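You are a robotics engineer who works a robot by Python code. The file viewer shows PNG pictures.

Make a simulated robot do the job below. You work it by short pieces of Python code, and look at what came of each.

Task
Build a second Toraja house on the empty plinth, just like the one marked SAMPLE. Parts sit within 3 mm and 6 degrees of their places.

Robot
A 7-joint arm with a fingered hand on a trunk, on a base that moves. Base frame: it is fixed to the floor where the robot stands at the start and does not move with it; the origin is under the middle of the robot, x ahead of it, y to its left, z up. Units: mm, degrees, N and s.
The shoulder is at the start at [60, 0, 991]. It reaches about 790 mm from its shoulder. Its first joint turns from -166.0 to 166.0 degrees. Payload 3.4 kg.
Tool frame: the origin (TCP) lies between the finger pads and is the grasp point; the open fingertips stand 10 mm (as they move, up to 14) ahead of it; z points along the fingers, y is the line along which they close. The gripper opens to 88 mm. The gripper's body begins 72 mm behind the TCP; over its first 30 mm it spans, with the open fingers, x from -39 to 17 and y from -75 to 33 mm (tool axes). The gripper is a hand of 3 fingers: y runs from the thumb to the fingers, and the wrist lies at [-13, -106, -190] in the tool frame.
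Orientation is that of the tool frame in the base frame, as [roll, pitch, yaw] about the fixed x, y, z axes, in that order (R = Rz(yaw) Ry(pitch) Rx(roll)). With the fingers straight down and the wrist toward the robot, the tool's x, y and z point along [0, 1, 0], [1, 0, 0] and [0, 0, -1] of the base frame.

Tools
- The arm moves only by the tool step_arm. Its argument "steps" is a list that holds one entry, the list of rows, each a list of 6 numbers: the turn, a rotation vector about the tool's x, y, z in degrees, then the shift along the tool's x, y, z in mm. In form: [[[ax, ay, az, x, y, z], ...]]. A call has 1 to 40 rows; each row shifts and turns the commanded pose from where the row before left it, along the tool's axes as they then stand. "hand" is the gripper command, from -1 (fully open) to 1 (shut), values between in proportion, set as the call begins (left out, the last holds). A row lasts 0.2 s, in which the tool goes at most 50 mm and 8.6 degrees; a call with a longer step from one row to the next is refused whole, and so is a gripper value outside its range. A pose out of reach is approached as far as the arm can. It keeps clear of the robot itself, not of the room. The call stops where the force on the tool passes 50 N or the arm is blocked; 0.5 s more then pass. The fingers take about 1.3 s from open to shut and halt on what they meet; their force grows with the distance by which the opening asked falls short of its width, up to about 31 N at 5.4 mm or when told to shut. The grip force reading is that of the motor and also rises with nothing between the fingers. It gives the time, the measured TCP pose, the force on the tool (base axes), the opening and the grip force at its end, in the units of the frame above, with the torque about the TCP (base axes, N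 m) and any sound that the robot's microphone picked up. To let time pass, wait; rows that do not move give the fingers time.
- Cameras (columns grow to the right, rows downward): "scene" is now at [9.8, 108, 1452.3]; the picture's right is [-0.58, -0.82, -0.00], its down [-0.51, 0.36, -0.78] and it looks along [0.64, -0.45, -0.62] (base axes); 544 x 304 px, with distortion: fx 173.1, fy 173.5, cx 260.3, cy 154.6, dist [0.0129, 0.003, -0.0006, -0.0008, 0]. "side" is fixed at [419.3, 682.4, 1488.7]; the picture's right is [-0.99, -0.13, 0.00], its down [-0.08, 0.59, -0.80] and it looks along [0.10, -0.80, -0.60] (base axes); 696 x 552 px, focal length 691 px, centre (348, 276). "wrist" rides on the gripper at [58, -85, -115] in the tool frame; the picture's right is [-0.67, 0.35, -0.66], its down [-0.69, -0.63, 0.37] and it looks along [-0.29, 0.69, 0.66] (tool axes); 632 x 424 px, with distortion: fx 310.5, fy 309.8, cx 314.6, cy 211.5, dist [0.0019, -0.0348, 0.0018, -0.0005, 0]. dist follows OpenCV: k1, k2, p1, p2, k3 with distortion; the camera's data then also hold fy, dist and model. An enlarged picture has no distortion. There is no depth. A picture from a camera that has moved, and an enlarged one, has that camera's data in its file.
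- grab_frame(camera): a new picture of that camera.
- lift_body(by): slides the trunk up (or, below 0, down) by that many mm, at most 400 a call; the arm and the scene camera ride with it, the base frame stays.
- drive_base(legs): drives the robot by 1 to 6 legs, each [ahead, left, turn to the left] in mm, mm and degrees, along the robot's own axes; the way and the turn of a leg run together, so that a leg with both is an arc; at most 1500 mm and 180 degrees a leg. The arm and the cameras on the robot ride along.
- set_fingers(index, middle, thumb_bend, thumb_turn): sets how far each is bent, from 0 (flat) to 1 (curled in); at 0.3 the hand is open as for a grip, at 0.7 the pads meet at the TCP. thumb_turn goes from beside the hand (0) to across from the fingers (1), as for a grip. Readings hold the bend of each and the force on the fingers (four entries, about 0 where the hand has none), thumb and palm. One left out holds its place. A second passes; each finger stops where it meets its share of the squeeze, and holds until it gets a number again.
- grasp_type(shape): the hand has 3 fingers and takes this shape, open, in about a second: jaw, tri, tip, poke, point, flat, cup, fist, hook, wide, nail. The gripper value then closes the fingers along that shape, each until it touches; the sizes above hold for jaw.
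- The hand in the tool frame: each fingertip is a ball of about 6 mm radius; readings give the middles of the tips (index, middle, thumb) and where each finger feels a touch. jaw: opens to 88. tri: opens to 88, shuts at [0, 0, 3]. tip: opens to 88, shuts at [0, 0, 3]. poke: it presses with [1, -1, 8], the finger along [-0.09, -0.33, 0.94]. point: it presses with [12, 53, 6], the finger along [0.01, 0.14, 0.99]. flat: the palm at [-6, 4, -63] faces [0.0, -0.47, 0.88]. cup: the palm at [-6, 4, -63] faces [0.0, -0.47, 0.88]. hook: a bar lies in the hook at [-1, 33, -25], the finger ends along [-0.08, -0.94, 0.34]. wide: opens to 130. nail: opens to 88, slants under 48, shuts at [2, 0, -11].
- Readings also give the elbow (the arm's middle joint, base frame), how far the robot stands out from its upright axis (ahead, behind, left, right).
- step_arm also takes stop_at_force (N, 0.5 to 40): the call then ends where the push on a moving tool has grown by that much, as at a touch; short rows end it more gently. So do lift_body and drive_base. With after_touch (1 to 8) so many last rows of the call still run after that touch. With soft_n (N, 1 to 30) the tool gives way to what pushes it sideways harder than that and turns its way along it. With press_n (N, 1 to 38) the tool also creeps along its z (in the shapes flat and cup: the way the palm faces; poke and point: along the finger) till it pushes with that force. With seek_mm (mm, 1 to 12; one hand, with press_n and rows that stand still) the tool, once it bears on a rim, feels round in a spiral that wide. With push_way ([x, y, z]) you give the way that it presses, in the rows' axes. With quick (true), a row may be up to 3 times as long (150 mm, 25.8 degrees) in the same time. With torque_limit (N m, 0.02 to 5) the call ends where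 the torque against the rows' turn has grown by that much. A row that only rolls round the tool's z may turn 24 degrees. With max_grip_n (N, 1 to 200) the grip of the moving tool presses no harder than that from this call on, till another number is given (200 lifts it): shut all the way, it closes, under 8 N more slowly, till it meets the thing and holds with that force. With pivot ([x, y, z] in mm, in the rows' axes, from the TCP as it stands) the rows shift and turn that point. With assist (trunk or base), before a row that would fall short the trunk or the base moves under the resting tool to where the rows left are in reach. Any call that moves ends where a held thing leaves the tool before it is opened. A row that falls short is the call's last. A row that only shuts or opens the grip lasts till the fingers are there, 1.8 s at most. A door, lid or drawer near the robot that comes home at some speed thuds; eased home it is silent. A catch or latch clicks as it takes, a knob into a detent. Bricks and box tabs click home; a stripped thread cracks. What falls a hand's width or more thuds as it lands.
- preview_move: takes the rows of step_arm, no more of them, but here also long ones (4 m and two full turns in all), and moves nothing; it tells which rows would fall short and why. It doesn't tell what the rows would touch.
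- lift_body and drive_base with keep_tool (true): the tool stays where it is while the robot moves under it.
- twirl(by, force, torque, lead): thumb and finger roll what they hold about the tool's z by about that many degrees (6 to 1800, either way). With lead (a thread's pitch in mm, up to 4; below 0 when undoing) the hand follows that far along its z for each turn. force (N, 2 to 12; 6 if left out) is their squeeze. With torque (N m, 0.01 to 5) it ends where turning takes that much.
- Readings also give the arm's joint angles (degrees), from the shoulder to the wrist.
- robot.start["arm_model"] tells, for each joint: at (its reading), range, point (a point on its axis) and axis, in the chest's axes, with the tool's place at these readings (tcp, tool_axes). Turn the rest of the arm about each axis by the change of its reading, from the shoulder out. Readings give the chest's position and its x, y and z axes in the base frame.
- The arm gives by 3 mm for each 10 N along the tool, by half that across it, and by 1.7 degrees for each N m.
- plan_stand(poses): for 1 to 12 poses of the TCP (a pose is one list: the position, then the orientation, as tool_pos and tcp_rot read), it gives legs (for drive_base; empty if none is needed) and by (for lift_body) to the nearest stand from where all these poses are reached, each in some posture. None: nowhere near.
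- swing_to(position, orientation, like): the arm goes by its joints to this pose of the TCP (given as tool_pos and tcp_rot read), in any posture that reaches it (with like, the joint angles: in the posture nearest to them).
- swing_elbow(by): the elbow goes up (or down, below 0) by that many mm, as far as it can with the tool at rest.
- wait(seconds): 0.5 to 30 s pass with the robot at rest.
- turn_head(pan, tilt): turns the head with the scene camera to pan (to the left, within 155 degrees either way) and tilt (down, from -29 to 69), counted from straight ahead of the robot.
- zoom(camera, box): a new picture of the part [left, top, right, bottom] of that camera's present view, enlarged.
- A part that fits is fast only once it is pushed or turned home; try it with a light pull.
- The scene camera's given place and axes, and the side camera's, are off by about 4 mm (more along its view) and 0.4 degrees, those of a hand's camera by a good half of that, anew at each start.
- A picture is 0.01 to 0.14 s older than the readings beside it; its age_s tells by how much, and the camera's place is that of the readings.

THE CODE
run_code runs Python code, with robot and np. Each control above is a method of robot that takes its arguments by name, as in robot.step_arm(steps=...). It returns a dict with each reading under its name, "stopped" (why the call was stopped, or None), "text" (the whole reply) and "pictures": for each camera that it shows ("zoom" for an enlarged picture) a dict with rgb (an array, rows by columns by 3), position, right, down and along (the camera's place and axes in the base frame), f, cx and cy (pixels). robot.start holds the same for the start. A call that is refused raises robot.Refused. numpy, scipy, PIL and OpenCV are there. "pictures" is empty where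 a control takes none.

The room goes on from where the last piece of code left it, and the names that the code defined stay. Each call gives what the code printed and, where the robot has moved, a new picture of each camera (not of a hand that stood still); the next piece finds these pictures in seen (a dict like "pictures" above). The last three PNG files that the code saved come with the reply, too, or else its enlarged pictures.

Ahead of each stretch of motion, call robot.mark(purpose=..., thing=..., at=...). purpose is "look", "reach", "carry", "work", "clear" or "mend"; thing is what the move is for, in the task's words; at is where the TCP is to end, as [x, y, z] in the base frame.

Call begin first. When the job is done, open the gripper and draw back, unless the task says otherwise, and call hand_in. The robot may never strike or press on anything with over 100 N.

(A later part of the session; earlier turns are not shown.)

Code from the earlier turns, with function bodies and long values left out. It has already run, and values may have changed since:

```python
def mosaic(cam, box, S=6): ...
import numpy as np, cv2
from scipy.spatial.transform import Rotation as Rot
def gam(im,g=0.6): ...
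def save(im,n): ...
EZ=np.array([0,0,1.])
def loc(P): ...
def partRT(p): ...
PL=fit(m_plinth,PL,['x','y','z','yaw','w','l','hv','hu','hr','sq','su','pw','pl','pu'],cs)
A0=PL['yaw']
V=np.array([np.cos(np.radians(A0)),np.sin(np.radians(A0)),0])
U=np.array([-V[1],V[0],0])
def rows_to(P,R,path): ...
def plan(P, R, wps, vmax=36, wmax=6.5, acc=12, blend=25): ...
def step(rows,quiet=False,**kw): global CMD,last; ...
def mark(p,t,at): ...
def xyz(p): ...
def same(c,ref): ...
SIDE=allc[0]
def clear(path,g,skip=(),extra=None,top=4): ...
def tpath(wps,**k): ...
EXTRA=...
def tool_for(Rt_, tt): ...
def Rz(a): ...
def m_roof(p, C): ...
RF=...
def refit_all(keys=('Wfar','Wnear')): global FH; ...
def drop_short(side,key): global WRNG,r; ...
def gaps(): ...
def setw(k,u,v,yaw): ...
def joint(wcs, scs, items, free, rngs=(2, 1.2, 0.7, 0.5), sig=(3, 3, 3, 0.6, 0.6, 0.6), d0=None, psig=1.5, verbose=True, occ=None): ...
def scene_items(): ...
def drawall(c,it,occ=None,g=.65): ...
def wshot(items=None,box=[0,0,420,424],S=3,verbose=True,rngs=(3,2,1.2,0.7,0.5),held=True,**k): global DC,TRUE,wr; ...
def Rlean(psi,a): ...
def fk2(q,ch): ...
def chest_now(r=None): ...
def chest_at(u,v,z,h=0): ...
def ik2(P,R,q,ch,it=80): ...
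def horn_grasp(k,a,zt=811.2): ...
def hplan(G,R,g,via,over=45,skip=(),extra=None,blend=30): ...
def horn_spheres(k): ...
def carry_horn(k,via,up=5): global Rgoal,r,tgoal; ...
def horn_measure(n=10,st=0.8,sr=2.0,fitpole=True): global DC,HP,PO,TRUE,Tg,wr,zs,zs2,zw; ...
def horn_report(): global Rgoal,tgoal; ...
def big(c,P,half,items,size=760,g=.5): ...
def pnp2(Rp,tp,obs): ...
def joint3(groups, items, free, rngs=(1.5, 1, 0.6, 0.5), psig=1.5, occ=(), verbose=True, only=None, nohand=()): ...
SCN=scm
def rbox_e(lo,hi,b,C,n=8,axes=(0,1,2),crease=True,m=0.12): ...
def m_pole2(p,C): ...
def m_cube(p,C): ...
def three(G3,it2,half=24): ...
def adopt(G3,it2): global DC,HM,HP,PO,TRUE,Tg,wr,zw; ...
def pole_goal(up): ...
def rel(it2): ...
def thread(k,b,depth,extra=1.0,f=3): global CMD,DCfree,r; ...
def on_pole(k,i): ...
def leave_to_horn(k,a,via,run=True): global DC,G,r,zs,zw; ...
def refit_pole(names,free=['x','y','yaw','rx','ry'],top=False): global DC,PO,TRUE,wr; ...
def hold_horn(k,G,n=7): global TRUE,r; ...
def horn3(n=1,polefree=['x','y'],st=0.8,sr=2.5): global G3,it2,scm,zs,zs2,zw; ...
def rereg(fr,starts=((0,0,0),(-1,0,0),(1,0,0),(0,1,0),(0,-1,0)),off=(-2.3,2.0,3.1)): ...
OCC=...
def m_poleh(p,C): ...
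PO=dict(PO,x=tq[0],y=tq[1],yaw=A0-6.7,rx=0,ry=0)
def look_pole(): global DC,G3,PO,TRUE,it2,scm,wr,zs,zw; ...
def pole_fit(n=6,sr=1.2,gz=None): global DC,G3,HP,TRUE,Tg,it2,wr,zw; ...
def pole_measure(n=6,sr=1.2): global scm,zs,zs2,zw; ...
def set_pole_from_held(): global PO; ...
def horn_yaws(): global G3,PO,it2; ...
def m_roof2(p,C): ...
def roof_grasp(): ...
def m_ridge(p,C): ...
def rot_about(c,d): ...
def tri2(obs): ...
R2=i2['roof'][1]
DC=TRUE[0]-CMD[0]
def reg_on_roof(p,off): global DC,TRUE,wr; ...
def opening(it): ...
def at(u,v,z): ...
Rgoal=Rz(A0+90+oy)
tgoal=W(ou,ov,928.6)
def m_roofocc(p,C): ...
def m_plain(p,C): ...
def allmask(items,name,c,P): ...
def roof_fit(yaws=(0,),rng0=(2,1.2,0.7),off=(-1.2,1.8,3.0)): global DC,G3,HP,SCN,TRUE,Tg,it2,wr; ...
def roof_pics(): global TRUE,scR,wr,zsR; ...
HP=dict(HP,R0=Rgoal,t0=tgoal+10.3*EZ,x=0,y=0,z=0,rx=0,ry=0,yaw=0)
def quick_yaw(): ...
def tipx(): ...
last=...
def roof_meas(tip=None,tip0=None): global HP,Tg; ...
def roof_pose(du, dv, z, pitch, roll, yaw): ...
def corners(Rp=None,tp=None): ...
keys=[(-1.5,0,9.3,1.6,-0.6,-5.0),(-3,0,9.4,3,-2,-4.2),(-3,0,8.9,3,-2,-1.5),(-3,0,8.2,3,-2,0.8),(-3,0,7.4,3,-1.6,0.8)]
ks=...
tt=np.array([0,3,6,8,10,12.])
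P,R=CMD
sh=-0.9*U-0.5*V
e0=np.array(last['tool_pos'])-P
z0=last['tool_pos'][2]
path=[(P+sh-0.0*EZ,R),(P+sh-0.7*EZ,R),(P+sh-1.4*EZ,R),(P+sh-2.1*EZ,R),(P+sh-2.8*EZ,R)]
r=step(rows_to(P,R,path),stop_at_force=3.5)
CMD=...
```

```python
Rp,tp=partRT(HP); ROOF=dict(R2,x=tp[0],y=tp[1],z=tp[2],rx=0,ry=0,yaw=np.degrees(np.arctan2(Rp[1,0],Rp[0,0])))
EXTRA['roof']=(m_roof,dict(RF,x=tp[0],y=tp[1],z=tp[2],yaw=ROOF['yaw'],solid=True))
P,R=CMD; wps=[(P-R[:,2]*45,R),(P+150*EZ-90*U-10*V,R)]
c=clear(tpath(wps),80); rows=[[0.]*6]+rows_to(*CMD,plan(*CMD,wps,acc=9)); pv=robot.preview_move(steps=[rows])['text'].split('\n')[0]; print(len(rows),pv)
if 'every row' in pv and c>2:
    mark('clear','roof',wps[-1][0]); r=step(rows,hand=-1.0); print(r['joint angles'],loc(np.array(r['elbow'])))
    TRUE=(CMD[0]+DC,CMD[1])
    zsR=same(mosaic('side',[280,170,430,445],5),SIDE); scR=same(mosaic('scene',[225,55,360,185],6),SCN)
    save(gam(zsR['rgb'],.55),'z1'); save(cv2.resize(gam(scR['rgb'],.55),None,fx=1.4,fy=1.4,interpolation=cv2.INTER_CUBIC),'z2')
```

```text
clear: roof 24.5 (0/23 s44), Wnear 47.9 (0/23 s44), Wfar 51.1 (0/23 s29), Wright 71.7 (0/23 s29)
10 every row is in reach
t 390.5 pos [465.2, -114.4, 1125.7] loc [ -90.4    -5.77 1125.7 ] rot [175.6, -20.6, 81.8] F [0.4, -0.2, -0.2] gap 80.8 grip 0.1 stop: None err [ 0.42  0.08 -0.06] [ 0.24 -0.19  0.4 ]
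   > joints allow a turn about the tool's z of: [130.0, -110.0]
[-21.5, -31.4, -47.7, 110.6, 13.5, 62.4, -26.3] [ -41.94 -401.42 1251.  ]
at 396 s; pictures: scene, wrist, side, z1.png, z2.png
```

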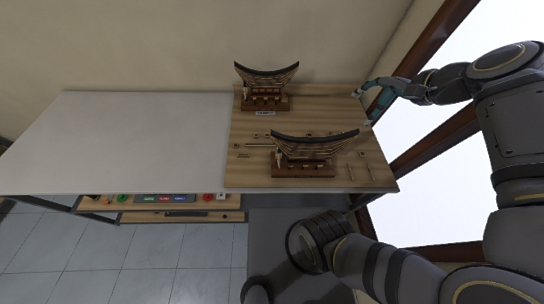

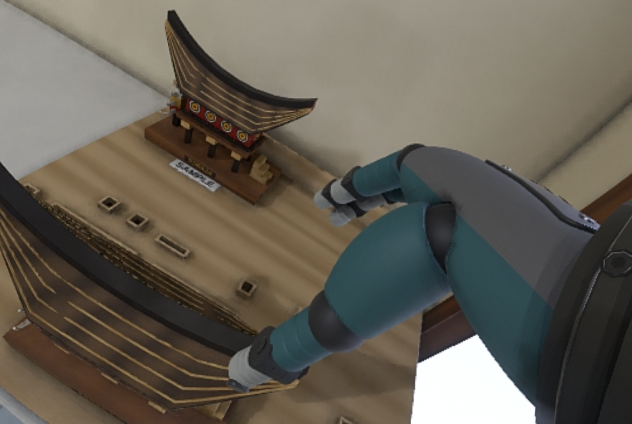

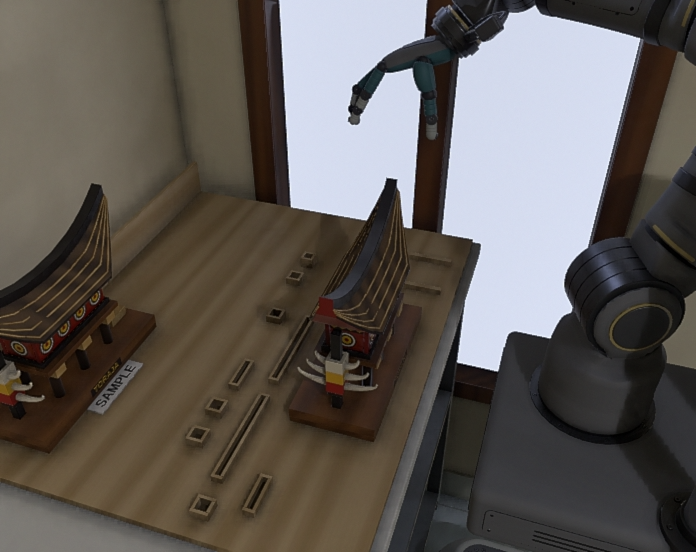

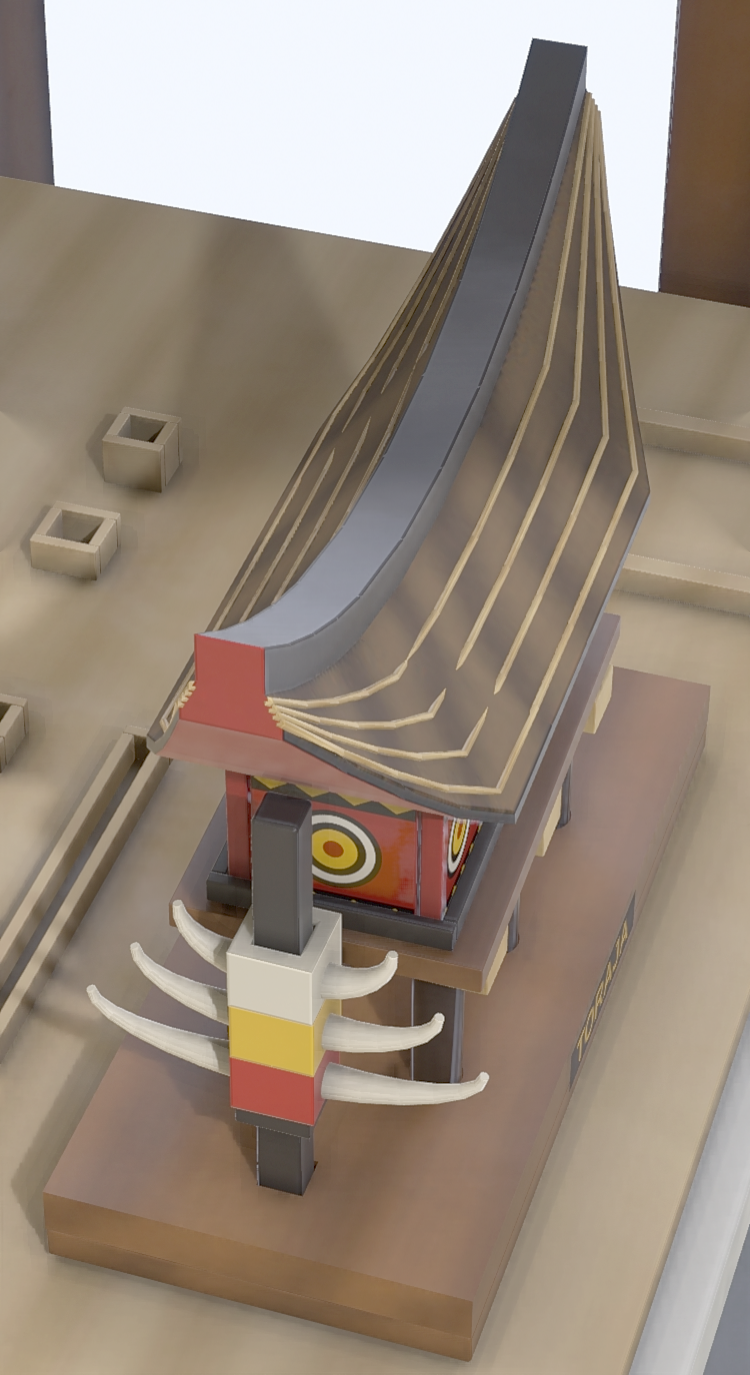

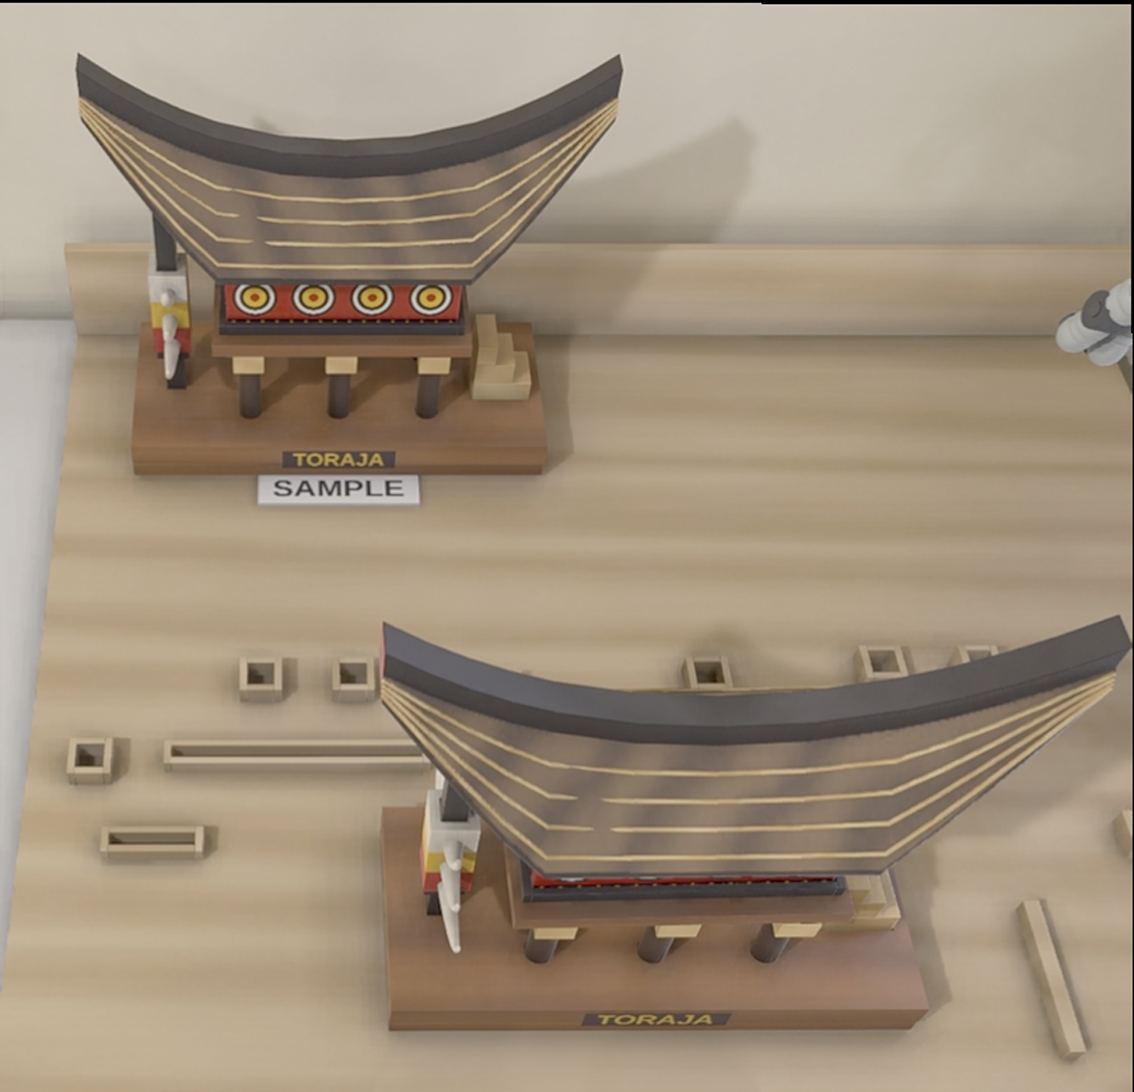

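```python
zsR=same(mosaic('side',[280,170,430,445],5),SIDE); scR=same(mosaic('scene',[225,55,400,190],6),SCN)
it=scene_items(); it['roof']=(m_roof2,ROOF); it['rocc']=(m_roofocc,ROOF)
for k in ('stairs','B0','B1','B2'): it[k]=EXTRA[k]
fr={'roof':['x','y','z','yaw','rx','ry'],'house':['x','y','z','yaw'],'Wnear':['x','y','z'],'Wleft':['x','y','z'],'pole':['x','y','rx','ry'],'red':['x','y','z','yaw'],'yellow':['x','y','z','yaw'],'white':['x','y','z','yaw'],'stairs':['x','y'],'B0':['x','y','z'],'B1':['x','y','z'],'B2':['x','y','z']}
it['pole']=(m_pole2,dict(PO,yaw=A0,top=True))
oc=OCC+['rocc','B0','B1','B2']
G_,iF,_=joint3([([zsR],(.1,.1,.1,.005,.005,.005)),([scR],(2,2,2,.2,.2,.2))],it,fr,rngs=(1.5,1.0,0.7,0.5,0.4),occ=oc,psig=0.8,verbose=False)
for k in list(fr)+['Wfar','Wright']+['P%d'%i for i in range(6)]:
    p=iF[k][1]; print('%-7s'%k,loc(xyz(p)),'yaw %.1f'%((p.get('yaw',A0)-A0+45)%90-45),'tilt %.1f %.1f'%(p.get('rx',0),p.get('ry',0)))
print('plinth',{k:round(PL[k],1) for k in('hu','hv','su','pu','pl','pw','z')})
save(drawall(G_[0][0],iF,occ=oc,g=.55)[500:],'z1'); save(cv2.resize(drawall(G_[1][0],iF,occ=oc,g=.55)[380:,200:],None,fx=1.7,fy=1.7,interpolation=cv2.INTER_CUBIC),'z2')
save(gam(mosaic('side',[0,150,500,552],2.2)['rgb'],.6),'z3')
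```

```text
roof    [  1.12   0.23 928.06] yaw 0.7 tilt -0.4 -0.0
house   [  1.22  -0.05 899.31] yaw 1.3 tilt 0.0 0.0
Wnear   [  0.96 -25.12 928.47] yaw 1.5 tilt 0.2 0.0
Wleft   [ 65.88  -1.47 928.75] yaw 1.9 tilt -0.4 0.0
pole    [102.48  -0.03 946.55] yaw 0.0 tilt -0.2 -0.0
red     [101.62  -0.12 870.69] yaw 0.5 tilt 0.0 0.0
yellow  [102.04  -0.11 888.84] yaw 1.1 tilt 0.0 0.0
white   [102.46   0.01 906.98] yaw 0.8 tilt 0.0 0.0
stairs  [-101.64    0.09  807.41] yaw 0.0 tilt 0.0 0.0
B0      [-53.86   0.48 874.96] yaw 0.2 tilt 0.0 0.0
B1      [  0.16   0.57 874.71] yaw 0.2 tilt 0.0 0.0
B2      [ 54.52  -0.12 874.15] yaw -1.1 tilt 0.0 0.0
Wfar    [  2.    24.94 928.67] yaw 1.5 tilt -0.2 0.0
Wright  [-63.34   1.8  928.14] yaw 0.7 tilt 0.1 0.0
P0      [-54.79  25.88 863.1 ] yaw 0.0 tilt 0.0 0.0
P1      [-54.79 -25.88 863.1 ] yaw 0.0 tilt 0.0 0.0
P2      [  0.    25.88 863.1 ] yaw 0.0 tilt 0.0 0.0
P3      [  0.   -25.88 863.1 ] yaw 0.0 tilt 0.0 0.0
P4      [ 54.79  25.88 863.1 ] yaw 0.0 tilt 0.0 0.0
P5      [ 54.79 -25.88 863.1 ] yaw 0.0 tilt 0.0 0.0
plinth {'hu': 54.8, 'hv': 25.9, 'su': 101.6, 'pu': -101.6, 'pl': 36.7, 'pw': 30.8, 'z': 821.3}
at 408 s; pictures: z1.png, z2.png, z3.png
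```

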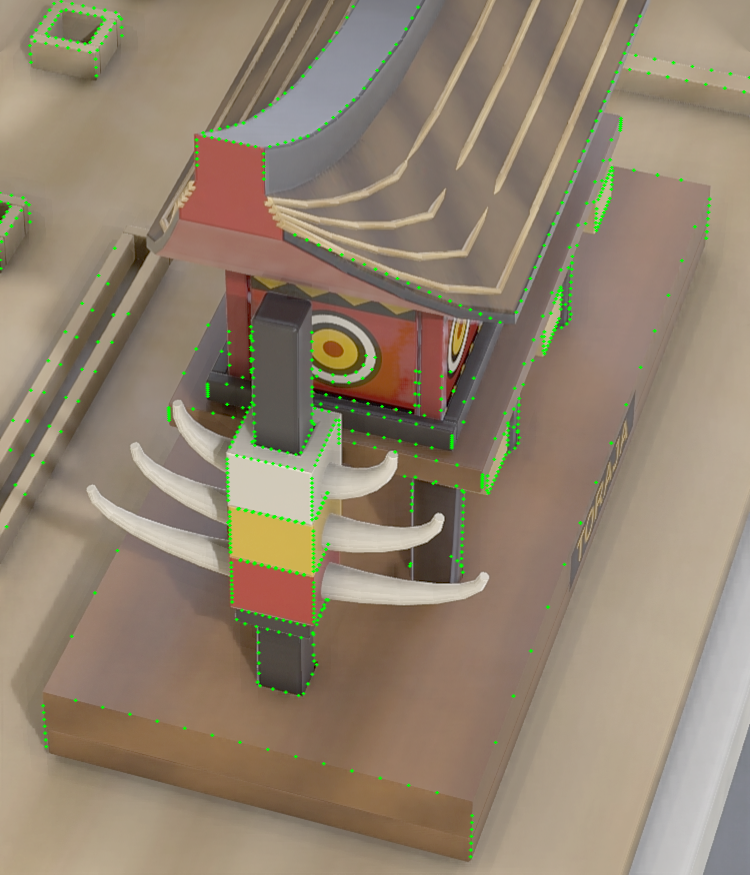

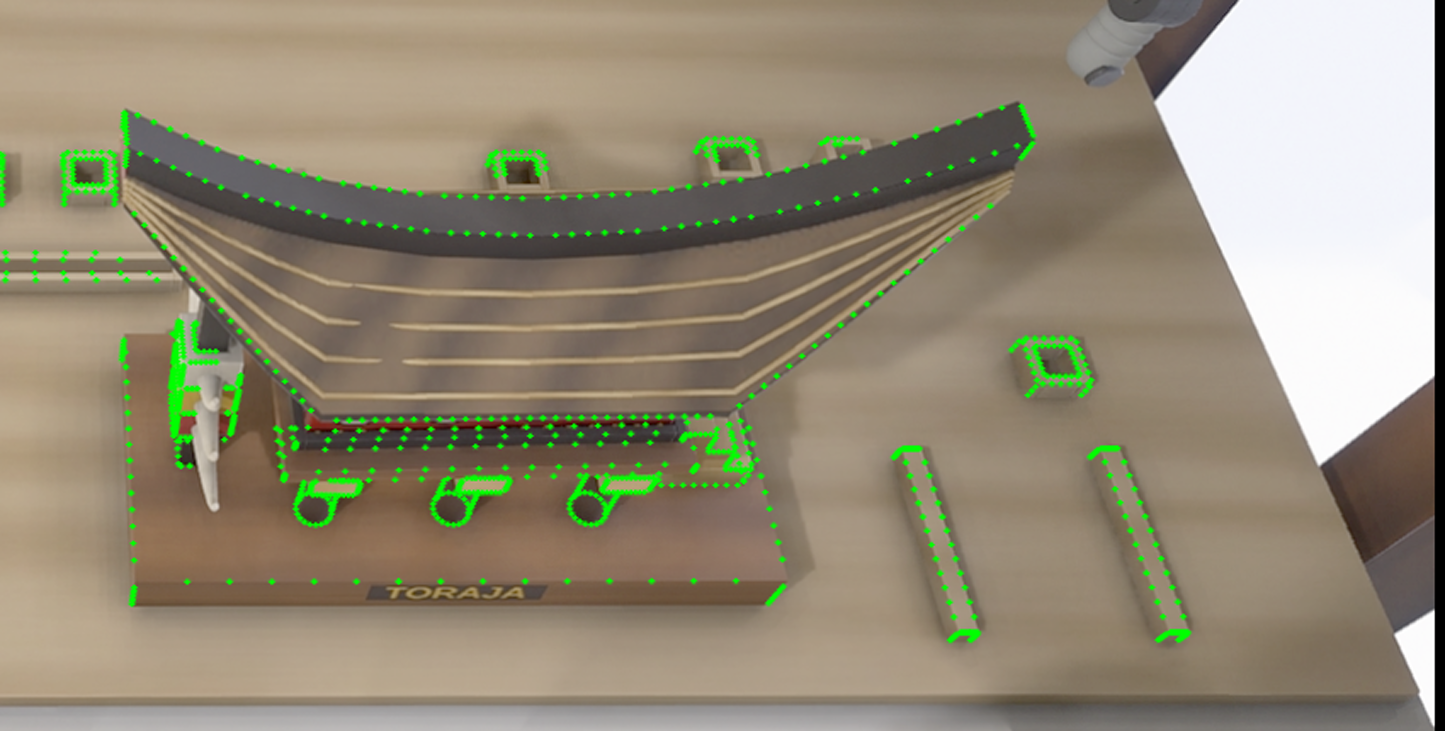

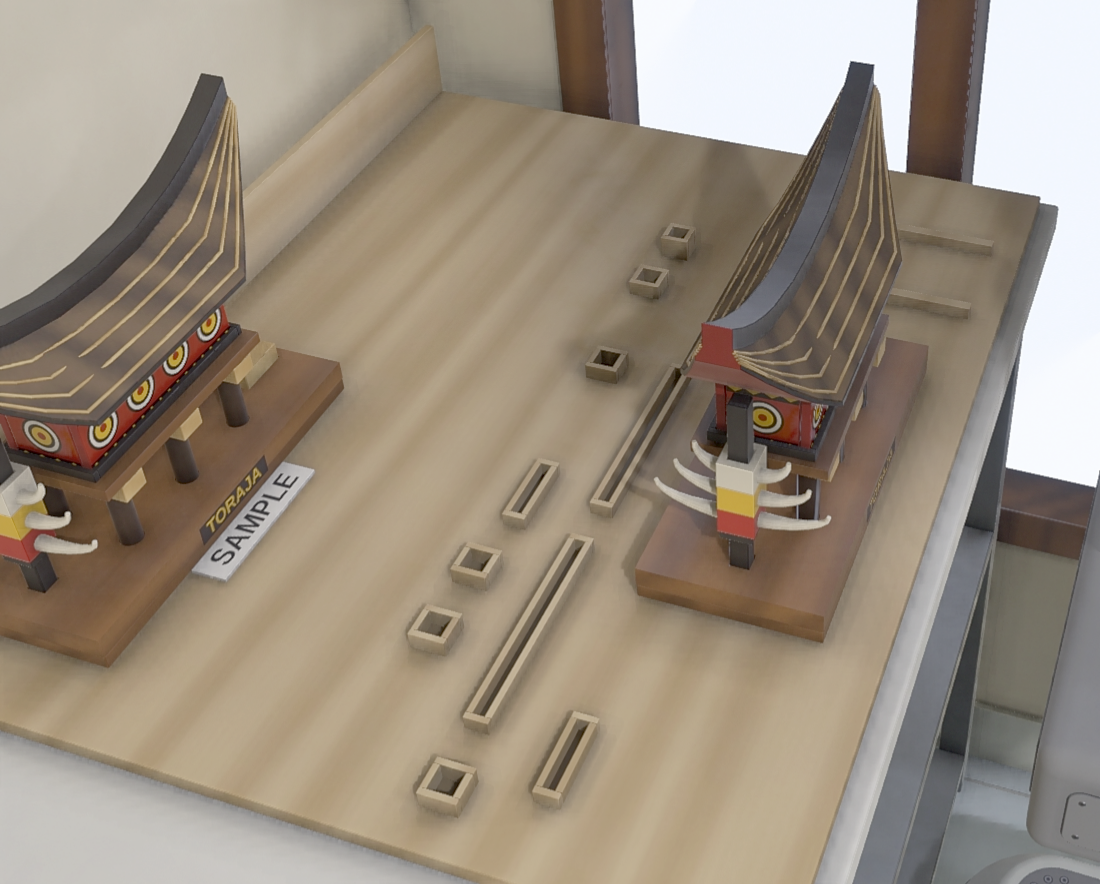

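Request:
hand_in()

```text
Handed in.
```

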